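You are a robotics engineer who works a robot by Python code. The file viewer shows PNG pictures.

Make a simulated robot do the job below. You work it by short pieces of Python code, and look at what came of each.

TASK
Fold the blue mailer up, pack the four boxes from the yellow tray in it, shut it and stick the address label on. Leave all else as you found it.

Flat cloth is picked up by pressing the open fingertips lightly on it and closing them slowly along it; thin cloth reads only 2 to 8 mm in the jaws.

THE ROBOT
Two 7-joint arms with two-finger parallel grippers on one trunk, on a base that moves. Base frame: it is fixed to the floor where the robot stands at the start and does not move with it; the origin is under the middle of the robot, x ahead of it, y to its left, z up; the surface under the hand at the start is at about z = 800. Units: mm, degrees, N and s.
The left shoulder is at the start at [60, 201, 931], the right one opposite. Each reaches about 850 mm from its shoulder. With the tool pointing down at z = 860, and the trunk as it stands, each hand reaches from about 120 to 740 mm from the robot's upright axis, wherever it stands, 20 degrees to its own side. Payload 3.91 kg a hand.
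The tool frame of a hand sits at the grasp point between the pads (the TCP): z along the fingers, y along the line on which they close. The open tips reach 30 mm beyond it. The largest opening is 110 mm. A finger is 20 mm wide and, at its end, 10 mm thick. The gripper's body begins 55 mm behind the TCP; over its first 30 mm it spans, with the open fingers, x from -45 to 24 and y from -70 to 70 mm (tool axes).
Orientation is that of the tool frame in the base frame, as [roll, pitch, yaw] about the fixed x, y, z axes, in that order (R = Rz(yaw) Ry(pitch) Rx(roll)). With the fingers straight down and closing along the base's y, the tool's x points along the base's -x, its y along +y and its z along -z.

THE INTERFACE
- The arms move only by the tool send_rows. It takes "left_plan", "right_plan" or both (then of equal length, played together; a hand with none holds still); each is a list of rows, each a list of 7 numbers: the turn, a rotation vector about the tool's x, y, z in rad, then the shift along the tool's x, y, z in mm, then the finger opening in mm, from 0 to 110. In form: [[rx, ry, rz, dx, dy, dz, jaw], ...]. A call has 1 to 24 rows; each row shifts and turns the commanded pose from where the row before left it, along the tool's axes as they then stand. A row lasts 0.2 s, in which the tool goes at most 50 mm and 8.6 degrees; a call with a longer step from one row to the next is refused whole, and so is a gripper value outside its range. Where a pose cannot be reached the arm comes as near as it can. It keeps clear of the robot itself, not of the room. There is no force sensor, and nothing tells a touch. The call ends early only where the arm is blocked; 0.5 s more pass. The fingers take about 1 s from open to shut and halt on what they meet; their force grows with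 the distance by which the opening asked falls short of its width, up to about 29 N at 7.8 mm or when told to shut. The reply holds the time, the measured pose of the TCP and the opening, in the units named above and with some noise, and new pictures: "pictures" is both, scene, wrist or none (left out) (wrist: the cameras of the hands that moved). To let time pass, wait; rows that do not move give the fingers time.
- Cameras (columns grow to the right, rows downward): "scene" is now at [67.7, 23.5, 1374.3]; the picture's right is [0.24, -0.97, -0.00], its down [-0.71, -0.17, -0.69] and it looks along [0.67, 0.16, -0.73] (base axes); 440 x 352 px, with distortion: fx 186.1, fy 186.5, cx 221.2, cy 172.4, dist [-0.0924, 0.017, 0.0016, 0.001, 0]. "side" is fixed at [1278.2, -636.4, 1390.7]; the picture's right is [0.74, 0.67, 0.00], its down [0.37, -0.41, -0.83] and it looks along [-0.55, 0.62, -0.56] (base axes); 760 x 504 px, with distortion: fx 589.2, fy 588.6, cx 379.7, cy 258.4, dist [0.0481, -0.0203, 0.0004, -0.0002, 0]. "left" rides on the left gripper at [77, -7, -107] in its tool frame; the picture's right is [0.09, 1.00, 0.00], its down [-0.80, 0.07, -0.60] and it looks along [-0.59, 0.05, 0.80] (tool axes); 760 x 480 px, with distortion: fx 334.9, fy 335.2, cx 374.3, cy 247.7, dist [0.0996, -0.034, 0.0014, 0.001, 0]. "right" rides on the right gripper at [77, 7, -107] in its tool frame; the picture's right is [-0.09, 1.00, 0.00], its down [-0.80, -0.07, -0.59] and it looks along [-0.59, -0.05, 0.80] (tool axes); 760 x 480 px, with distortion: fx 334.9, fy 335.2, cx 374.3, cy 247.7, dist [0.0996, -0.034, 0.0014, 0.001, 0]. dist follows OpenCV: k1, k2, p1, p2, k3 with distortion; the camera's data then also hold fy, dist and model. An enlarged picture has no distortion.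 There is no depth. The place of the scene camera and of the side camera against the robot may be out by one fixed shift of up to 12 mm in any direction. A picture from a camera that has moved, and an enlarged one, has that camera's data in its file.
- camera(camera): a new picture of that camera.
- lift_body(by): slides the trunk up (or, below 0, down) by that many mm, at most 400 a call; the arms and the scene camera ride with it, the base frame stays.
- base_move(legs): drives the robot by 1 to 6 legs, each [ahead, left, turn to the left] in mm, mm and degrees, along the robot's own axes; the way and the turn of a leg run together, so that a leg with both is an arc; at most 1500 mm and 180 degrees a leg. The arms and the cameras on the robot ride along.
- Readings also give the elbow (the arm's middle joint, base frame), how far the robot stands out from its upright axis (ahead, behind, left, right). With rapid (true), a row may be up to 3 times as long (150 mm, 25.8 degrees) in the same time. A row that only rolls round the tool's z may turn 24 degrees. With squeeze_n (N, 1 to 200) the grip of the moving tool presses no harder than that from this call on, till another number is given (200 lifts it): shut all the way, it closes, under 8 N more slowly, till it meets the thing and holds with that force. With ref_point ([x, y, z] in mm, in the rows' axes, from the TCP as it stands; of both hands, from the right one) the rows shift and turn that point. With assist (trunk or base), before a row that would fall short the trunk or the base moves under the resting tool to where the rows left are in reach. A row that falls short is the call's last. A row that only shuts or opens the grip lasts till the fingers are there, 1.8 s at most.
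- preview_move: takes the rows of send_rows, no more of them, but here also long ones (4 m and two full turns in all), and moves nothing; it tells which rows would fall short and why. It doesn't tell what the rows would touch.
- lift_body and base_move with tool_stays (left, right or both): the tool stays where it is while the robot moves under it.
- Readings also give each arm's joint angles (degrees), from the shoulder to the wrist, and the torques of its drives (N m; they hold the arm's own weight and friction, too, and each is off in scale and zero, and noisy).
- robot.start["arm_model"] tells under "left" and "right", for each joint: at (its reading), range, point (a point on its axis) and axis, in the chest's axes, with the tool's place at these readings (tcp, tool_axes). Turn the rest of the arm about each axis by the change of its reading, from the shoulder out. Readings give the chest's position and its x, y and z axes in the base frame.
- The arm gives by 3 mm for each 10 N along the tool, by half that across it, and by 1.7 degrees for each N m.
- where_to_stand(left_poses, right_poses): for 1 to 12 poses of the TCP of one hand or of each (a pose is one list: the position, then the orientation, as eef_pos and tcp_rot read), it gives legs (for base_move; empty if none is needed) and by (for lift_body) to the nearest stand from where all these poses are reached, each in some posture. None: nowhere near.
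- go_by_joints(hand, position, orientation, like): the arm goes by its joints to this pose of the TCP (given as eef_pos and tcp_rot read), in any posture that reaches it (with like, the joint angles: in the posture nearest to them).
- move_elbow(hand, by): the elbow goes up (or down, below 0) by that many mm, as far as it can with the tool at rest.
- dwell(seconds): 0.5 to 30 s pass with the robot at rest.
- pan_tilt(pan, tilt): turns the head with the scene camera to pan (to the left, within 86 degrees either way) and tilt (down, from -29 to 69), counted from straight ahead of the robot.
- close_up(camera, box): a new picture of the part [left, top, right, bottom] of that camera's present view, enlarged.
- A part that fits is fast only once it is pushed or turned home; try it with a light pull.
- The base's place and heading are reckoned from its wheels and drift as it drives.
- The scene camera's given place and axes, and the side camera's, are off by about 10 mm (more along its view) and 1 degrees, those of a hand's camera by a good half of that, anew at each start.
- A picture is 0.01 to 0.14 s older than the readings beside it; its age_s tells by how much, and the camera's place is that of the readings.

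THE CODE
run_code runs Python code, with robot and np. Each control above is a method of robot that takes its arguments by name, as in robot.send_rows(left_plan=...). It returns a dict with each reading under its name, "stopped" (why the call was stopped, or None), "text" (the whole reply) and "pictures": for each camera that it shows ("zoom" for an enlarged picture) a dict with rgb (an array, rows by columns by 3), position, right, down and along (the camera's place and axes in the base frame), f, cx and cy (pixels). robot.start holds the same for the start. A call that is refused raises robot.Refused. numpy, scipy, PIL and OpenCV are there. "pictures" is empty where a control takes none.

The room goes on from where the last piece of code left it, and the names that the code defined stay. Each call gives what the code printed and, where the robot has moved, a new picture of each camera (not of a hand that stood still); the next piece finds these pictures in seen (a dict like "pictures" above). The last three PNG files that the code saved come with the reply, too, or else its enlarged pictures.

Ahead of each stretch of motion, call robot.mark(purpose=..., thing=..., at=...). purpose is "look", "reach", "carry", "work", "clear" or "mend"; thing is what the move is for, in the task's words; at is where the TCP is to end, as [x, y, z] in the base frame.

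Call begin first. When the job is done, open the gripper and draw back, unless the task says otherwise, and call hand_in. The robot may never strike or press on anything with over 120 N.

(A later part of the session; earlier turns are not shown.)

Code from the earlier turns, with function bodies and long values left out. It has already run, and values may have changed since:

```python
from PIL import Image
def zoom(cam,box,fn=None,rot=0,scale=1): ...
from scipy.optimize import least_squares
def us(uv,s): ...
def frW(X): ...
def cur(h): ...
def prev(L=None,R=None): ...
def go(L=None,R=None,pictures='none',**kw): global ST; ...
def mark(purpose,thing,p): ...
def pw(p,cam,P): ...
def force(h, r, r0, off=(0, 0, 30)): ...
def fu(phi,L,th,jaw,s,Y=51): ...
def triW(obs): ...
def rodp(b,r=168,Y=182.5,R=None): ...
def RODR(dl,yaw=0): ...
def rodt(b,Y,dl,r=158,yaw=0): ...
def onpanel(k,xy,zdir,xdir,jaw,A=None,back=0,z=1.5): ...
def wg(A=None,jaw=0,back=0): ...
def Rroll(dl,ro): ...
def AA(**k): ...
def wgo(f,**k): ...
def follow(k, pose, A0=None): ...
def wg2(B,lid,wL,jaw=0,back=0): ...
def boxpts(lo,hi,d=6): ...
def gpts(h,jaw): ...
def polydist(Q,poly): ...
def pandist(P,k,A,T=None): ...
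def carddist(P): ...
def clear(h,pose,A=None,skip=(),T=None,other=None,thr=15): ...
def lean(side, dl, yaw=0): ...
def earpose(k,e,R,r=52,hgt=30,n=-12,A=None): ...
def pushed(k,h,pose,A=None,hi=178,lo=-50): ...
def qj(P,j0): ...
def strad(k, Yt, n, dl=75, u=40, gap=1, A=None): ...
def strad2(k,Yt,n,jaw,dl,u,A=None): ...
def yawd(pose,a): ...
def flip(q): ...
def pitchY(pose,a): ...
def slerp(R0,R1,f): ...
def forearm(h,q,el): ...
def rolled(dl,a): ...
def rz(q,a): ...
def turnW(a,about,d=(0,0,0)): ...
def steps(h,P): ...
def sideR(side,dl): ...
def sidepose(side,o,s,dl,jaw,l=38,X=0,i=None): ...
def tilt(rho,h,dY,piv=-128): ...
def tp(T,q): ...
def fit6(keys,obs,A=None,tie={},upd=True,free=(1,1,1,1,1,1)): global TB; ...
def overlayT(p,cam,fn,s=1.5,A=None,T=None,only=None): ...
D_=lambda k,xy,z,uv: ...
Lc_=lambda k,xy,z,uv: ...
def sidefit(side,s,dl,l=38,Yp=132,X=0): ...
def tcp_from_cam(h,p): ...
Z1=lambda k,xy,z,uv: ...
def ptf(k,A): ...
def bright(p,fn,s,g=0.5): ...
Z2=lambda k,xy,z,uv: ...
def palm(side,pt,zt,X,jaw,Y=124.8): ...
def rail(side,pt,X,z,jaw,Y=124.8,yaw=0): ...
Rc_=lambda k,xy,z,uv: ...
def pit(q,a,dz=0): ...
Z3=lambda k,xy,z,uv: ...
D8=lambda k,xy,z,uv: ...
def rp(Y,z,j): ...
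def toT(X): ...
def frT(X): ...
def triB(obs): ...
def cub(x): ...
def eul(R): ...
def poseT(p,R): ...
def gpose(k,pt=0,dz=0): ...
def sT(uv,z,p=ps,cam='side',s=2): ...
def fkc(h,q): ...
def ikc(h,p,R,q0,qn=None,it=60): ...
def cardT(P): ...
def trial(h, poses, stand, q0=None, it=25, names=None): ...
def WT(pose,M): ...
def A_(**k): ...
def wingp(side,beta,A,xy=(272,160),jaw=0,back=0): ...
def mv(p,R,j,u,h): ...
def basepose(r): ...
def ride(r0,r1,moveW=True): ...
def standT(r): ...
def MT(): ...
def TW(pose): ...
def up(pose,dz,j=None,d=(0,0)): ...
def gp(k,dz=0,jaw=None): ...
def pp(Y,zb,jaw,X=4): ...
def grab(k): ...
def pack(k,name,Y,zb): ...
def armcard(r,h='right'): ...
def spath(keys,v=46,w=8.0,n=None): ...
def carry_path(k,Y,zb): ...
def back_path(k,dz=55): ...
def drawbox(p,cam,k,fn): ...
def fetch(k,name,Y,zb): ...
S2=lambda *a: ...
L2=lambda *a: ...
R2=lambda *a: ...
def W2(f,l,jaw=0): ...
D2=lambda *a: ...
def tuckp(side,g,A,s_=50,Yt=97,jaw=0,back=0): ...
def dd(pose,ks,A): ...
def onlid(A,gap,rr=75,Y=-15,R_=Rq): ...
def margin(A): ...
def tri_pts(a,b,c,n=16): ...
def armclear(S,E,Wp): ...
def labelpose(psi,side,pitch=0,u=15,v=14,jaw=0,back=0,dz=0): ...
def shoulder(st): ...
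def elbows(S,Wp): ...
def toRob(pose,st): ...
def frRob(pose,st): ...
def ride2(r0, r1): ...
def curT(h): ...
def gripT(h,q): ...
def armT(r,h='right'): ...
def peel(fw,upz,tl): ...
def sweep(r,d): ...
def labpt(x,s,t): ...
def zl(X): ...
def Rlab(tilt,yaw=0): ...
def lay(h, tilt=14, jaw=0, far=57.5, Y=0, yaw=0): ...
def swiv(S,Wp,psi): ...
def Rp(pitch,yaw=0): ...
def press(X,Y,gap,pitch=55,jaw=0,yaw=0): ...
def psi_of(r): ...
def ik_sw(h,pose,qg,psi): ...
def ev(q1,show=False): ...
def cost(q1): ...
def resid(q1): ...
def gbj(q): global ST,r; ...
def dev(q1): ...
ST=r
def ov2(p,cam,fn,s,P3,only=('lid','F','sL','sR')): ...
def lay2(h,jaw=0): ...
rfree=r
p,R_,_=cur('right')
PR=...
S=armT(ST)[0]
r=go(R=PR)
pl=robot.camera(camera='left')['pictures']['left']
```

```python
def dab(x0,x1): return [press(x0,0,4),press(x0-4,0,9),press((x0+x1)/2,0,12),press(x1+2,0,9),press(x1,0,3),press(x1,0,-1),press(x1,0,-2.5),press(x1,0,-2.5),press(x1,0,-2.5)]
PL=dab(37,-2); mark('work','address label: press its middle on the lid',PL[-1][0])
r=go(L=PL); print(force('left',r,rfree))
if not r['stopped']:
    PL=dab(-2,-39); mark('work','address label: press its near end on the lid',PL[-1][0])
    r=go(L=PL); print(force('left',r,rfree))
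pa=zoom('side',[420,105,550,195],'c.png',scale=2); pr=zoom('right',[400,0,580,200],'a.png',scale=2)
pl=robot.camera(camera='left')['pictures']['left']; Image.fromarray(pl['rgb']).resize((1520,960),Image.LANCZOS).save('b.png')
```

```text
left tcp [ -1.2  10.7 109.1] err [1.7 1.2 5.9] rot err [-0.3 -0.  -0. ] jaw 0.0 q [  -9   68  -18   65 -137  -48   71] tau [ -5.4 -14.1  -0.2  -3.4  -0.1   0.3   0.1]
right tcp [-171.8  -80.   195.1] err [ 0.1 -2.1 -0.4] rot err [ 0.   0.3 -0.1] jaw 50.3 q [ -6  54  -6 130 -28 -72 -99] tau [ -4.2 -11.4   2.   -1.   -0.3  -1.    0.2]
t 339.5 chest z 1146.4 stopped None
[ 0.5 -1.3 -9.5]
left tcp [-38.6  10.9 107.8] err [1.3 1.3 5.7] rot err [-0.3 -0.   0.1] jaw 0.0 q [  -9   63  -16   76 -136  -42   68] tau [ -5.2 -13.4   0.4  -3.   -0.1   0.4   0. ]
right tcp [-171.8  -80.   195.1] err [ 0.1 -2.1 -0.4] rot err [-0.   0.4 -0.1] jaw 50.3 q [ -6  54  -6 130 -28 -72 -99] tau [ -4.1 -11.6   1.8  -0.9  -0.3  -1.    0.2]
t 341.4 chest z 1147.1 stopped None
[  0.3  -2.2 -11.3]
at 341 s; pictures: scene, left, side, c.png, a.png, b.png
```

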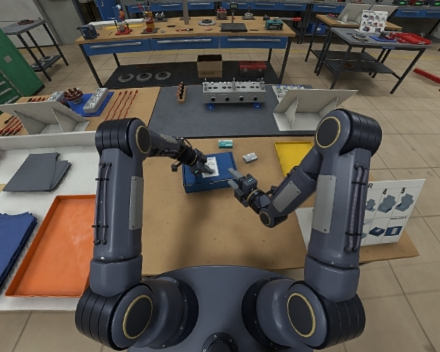

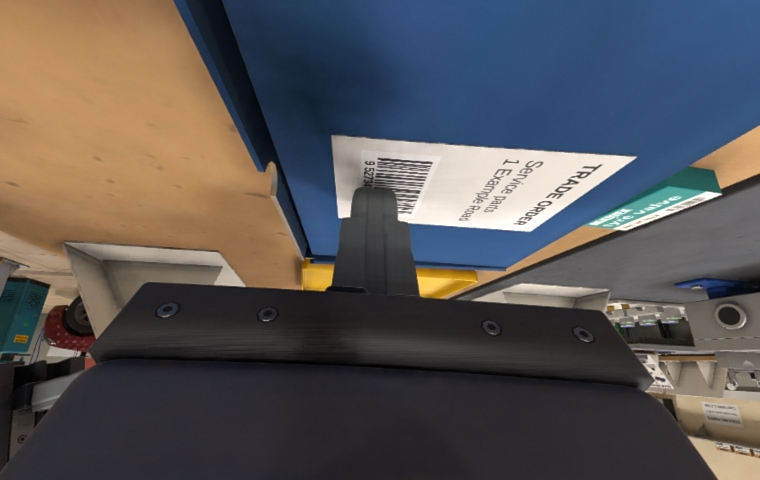

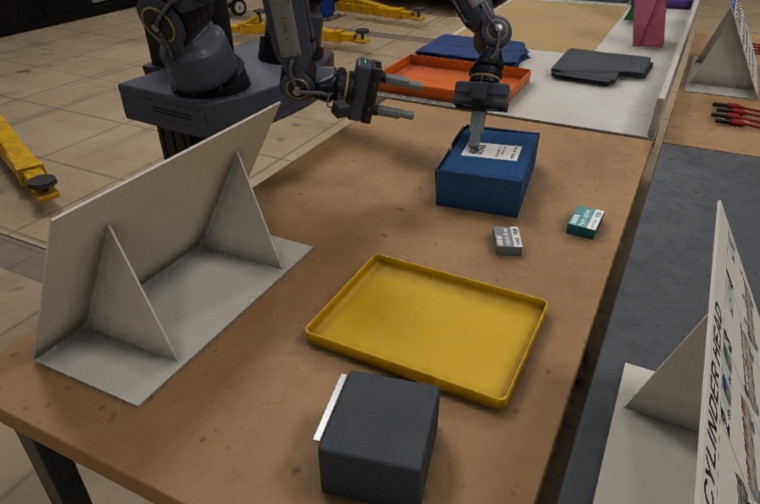

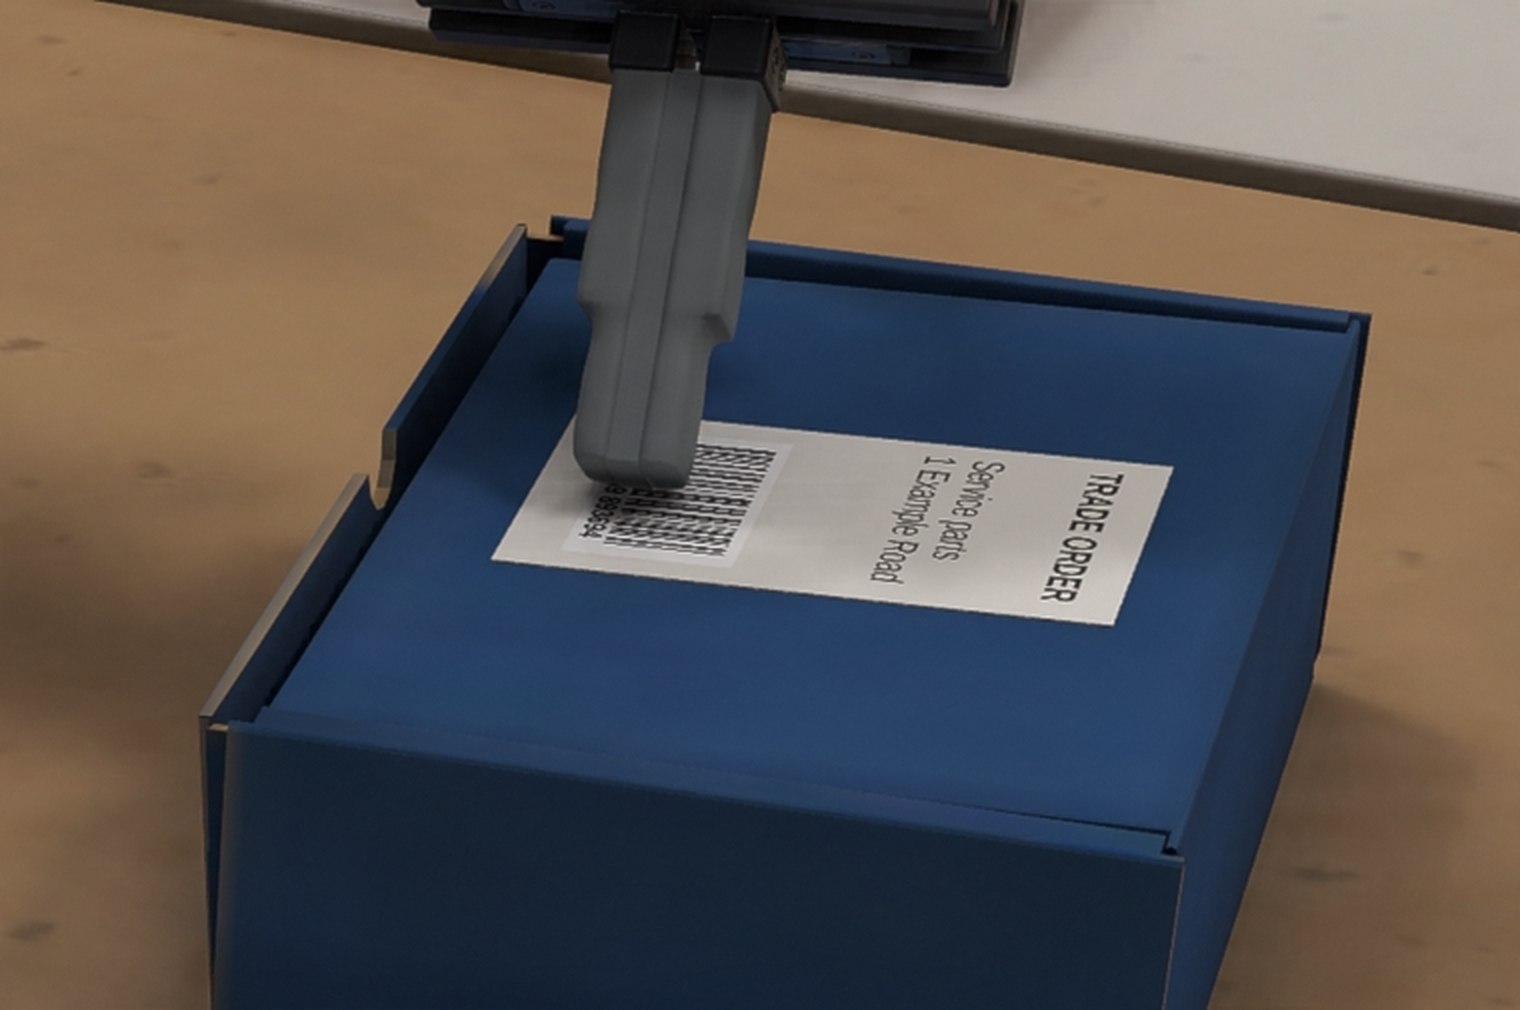

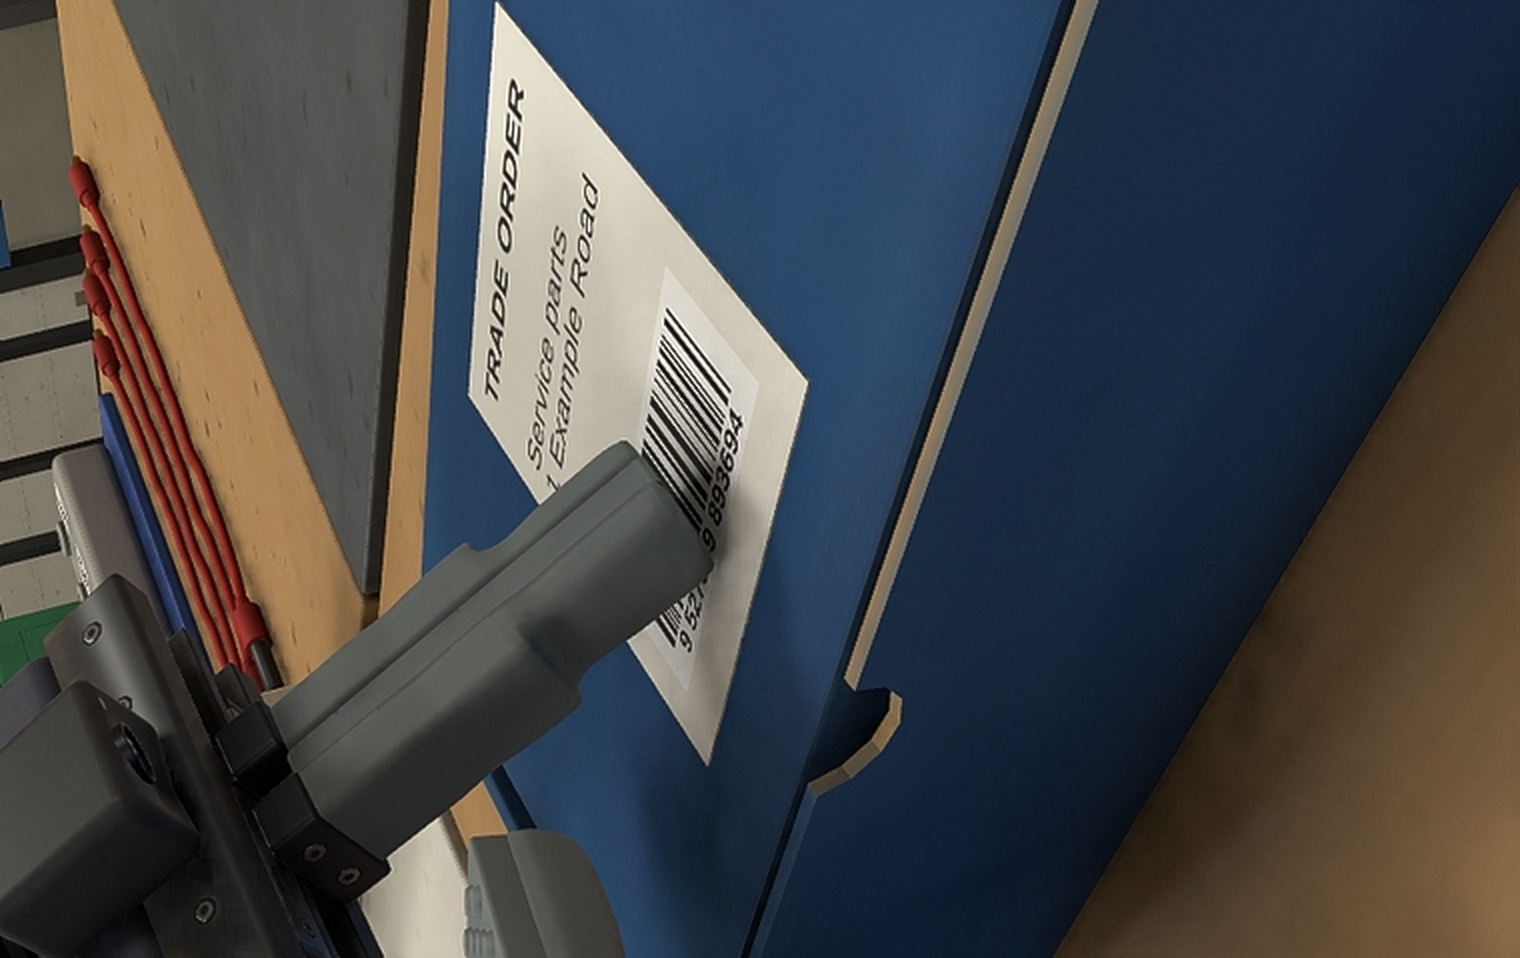

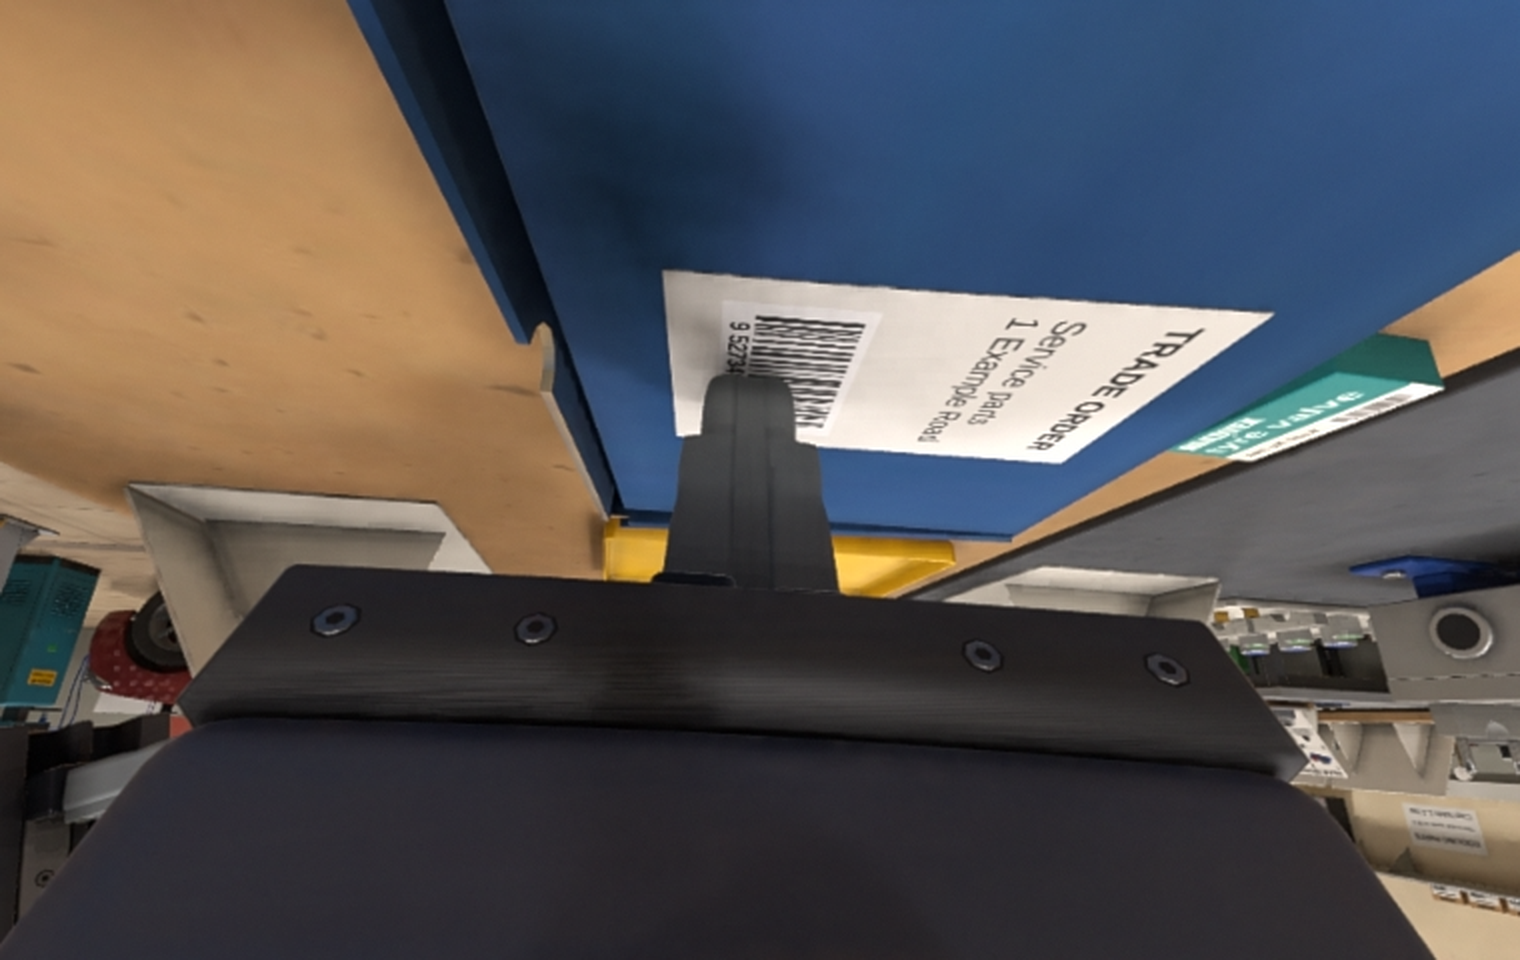

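```python
PL=[press(x,y,g,jaw=j) for x,y,g,j in [(-39,0,4,0),(-40,3,16,0),(-43,12,38,12),(-49,28,68,28),(-57,50,98,42),(-65,72,122,50),(-70,86,135,50)]]
print(steps('left',PL),[clear('left',p,other=cur('right'),thr=3) for p in PL])
mark('clear','address label',PL[-1][0])
r=go(L=PL)
pa=zoom('side',[410,105,570,225],'c.png',scale=2); pr=zoom('right',[400,0,580,200],'a.png',scale=2); pb=zoom('scene',[175,140,250,200],'b.png',scale=2.5)
```

```text
(np.float64(0.0), np.float64(37.9)) [[], [], [], [], [], [], []]
left tcp [-69.8  96.5 241.2] err [1.1 1.  2.6] rot err [-0.  -0.1  0.2] jaw 49.9 q [ -12   40  -22   88 -143  -53   71] tau [ -5.2 -13.6   0.9  -5.    0.4  -0.2   0.1]
right tcp [-171.5  -79.9  195.3] err [ 0.3 -2.  -0.2] rot err [-0.   0.4 -0.1] jaw 50.3 q [ -6  53  -6 130 -28 -72 -99] tau [ -4.1 -11.1   1.9  -1.1  -0.2  -1.    0.2]
t 343.2 chest z 1146.4 stopped None
at 343 s; pictures: scene, left, side, c.png, a.png, b.png
```

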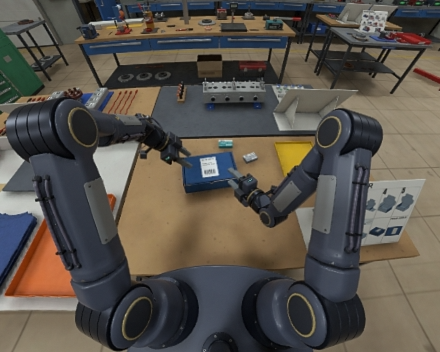

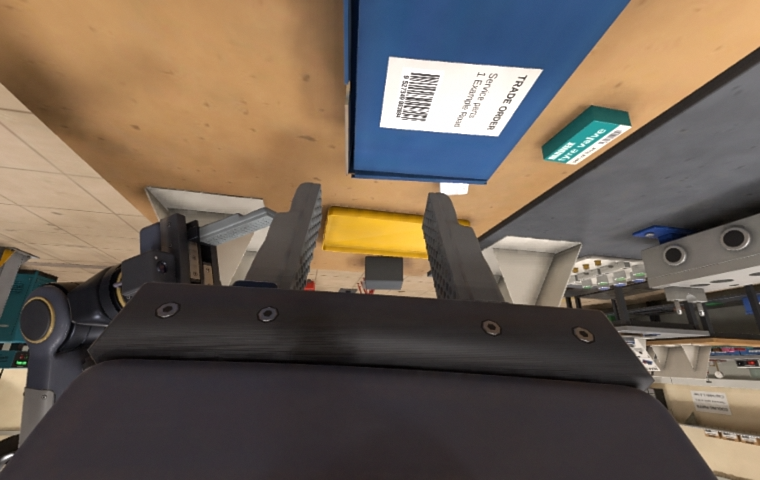

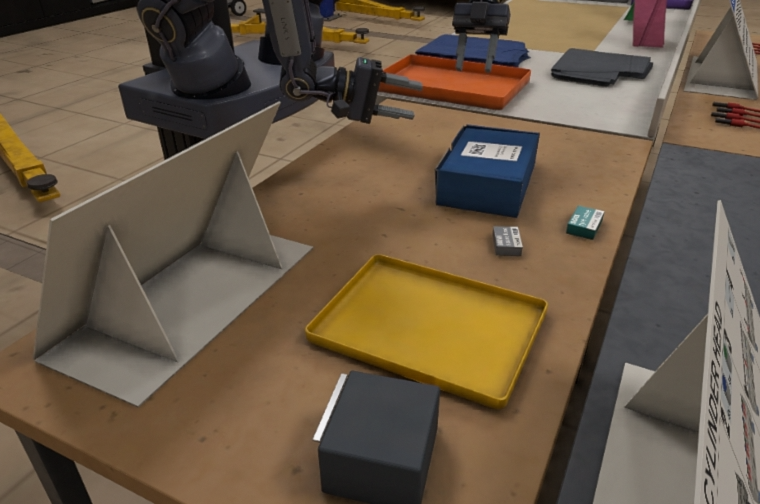

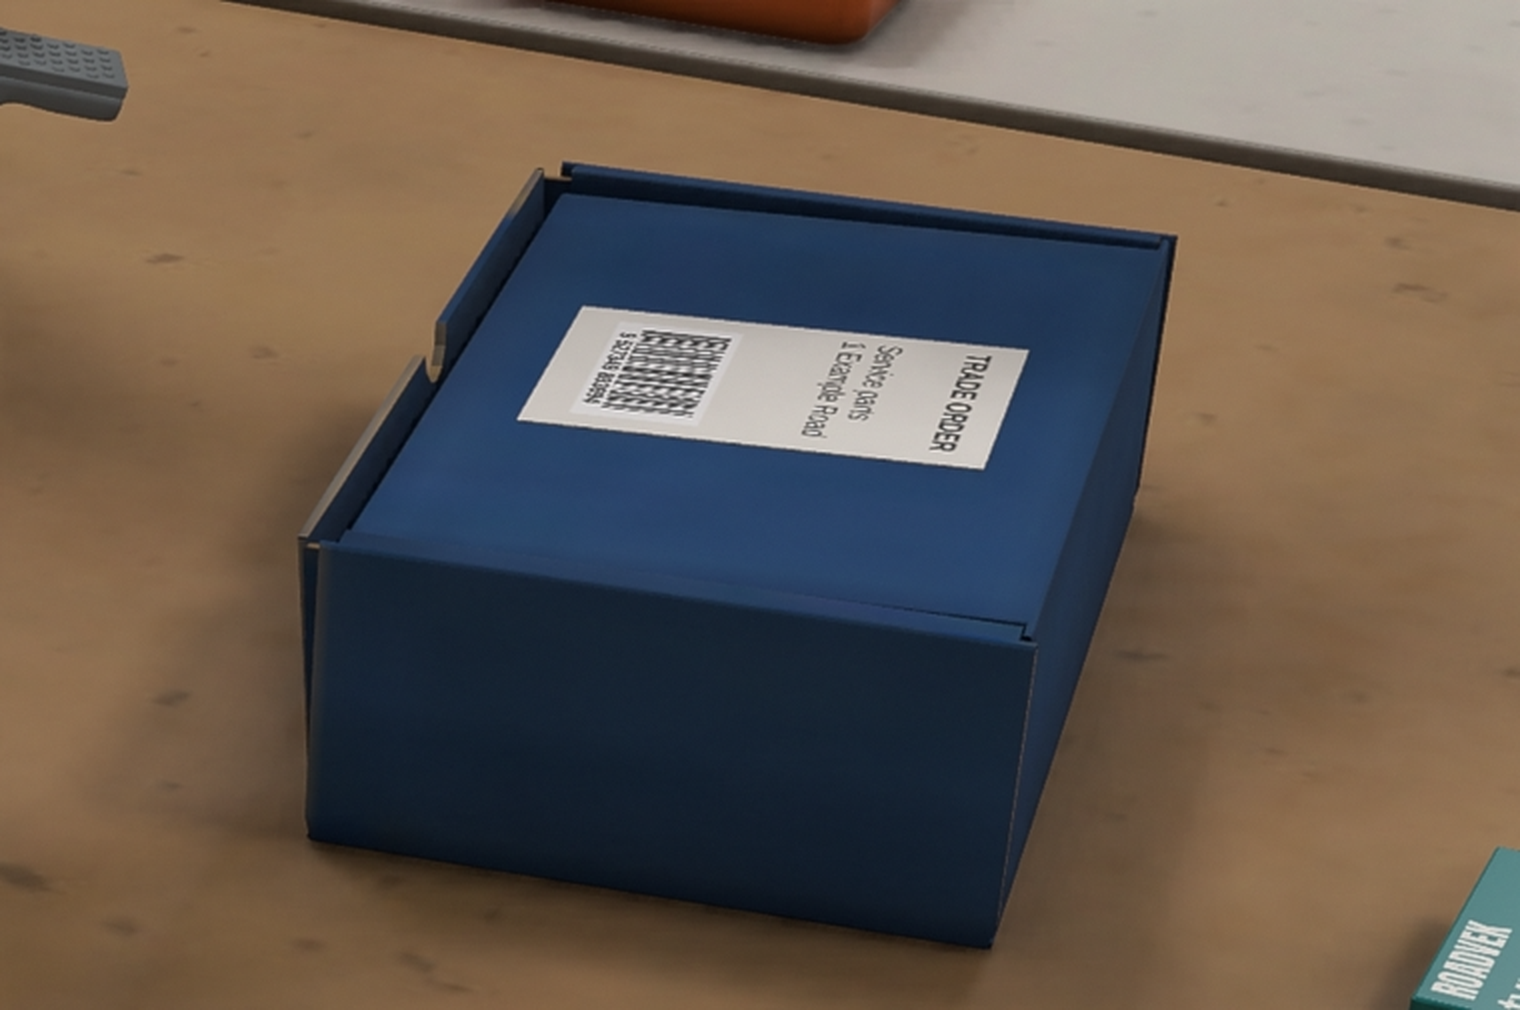

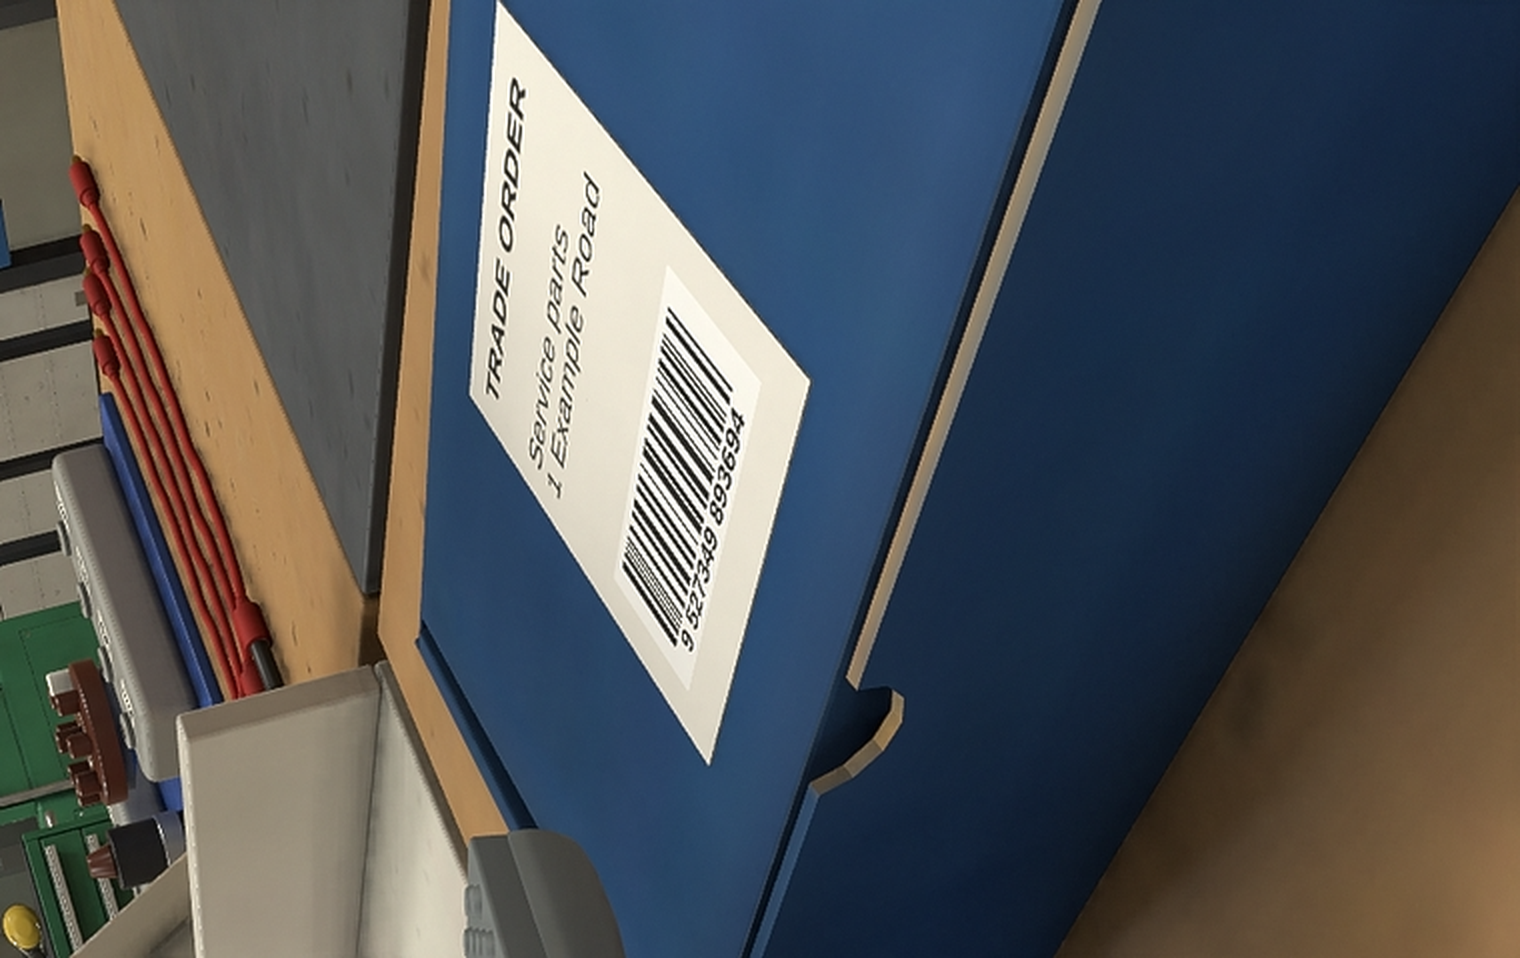

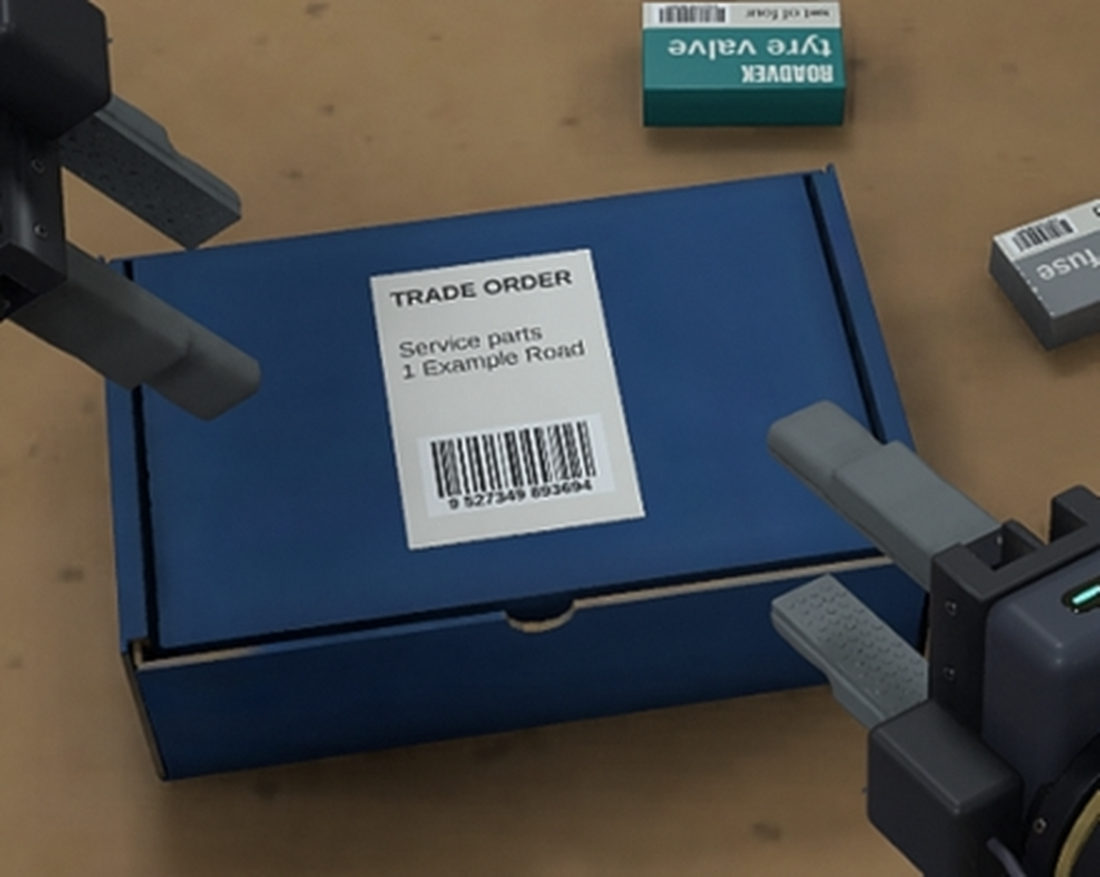

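```python
C=[]
for uv in [(370,277),(589,249),(645,517),(409,549)]:
    s=least_squares(lambda x:pw(pb,'scene',np.array([x[0],x[1],zl(x[0])+1]))[0]-us(uv,2.5),[0,0]); C.append(s.x)
C=np.array(C); d=(C[0]+C[1]-C[2]-C[3]); print(np.round(C,1),'centre',np.round(C.mean(0),1),'turn',round(np.degrees(np.arctan2(d[1],d[0])),1))
for h in('left','right'): print(h,clear(h,cur(h),thr=150)[:2])
a=robot.start['pictures']['side']['rgb']; b=robot.camera(camera='side')['pictures']['side']['rgb']
Image.fromarray(np.hstack([a,b])).save('a.png')
Image.fromarray((a*0.5+b*0.5).astype(np.uint8)).resize((1520,1008),Image.LANCZOS).save('b.png')
```

```text
[[ 57.1  38.5]
 [ 57.  -37.3]
 [-57.  -37.8]
 [-56.6  38.3]] centre [0.1 0.4] turn 0.2
left [(129.7, 'f-', 'F'), (132.7, 'f-', 'iL')]
right [(97.9, 'f+', 'F'), (105.8, 'f+', 'lid')]
at 343 s; pictures: a.png, b.png
```

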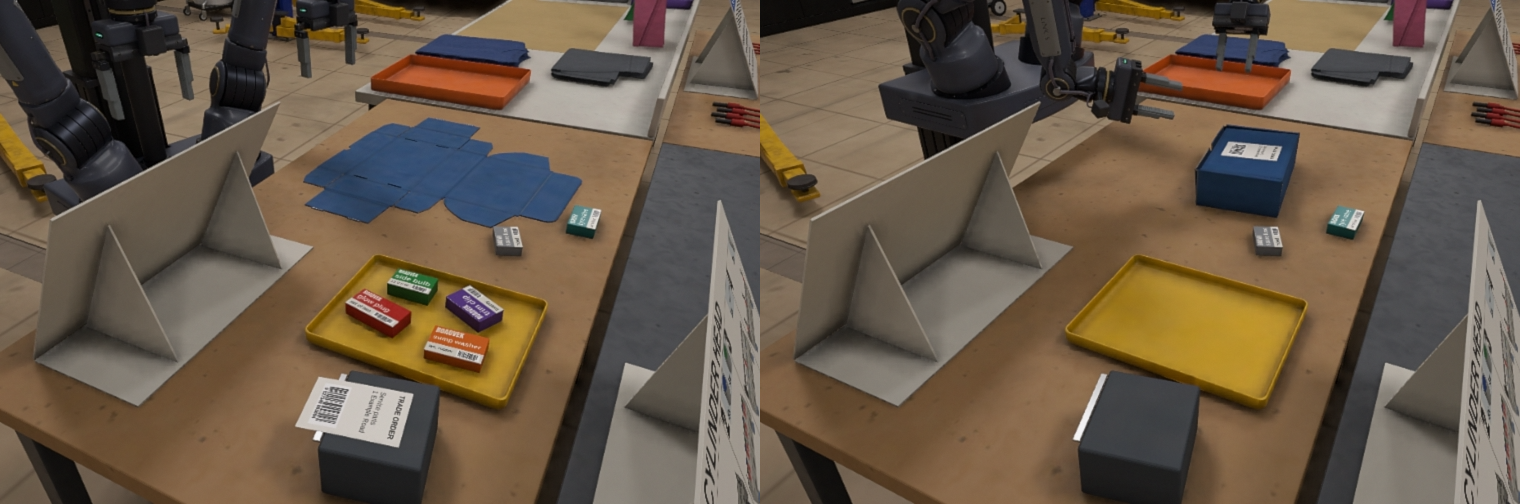

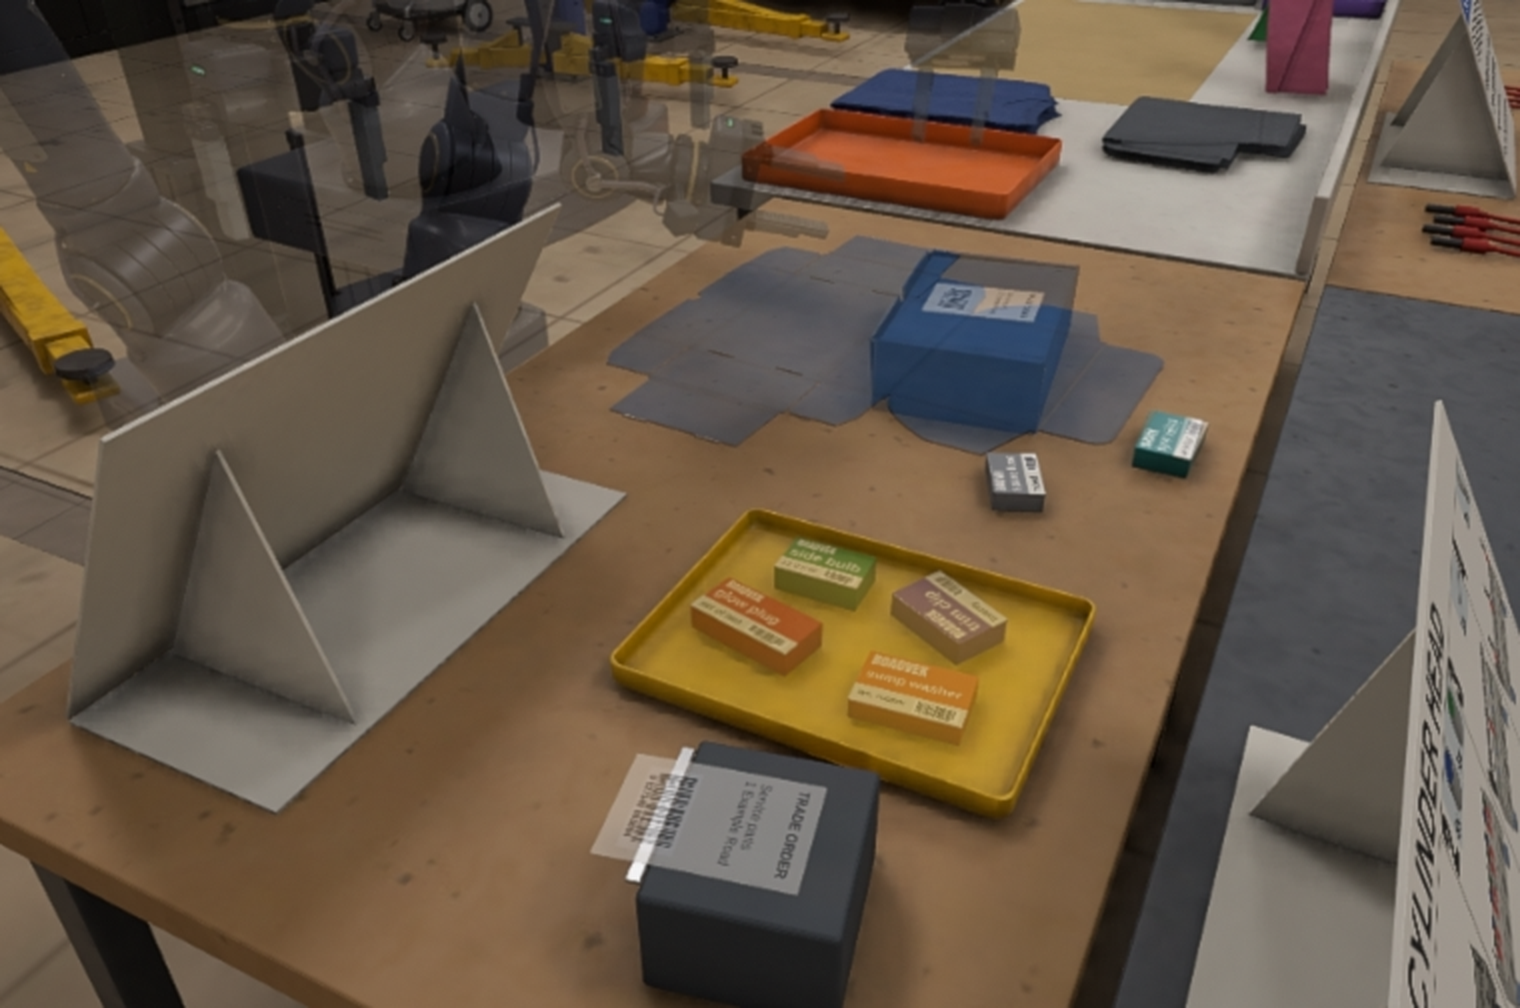

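Request:
hand_in()

```text
Handed in.
```

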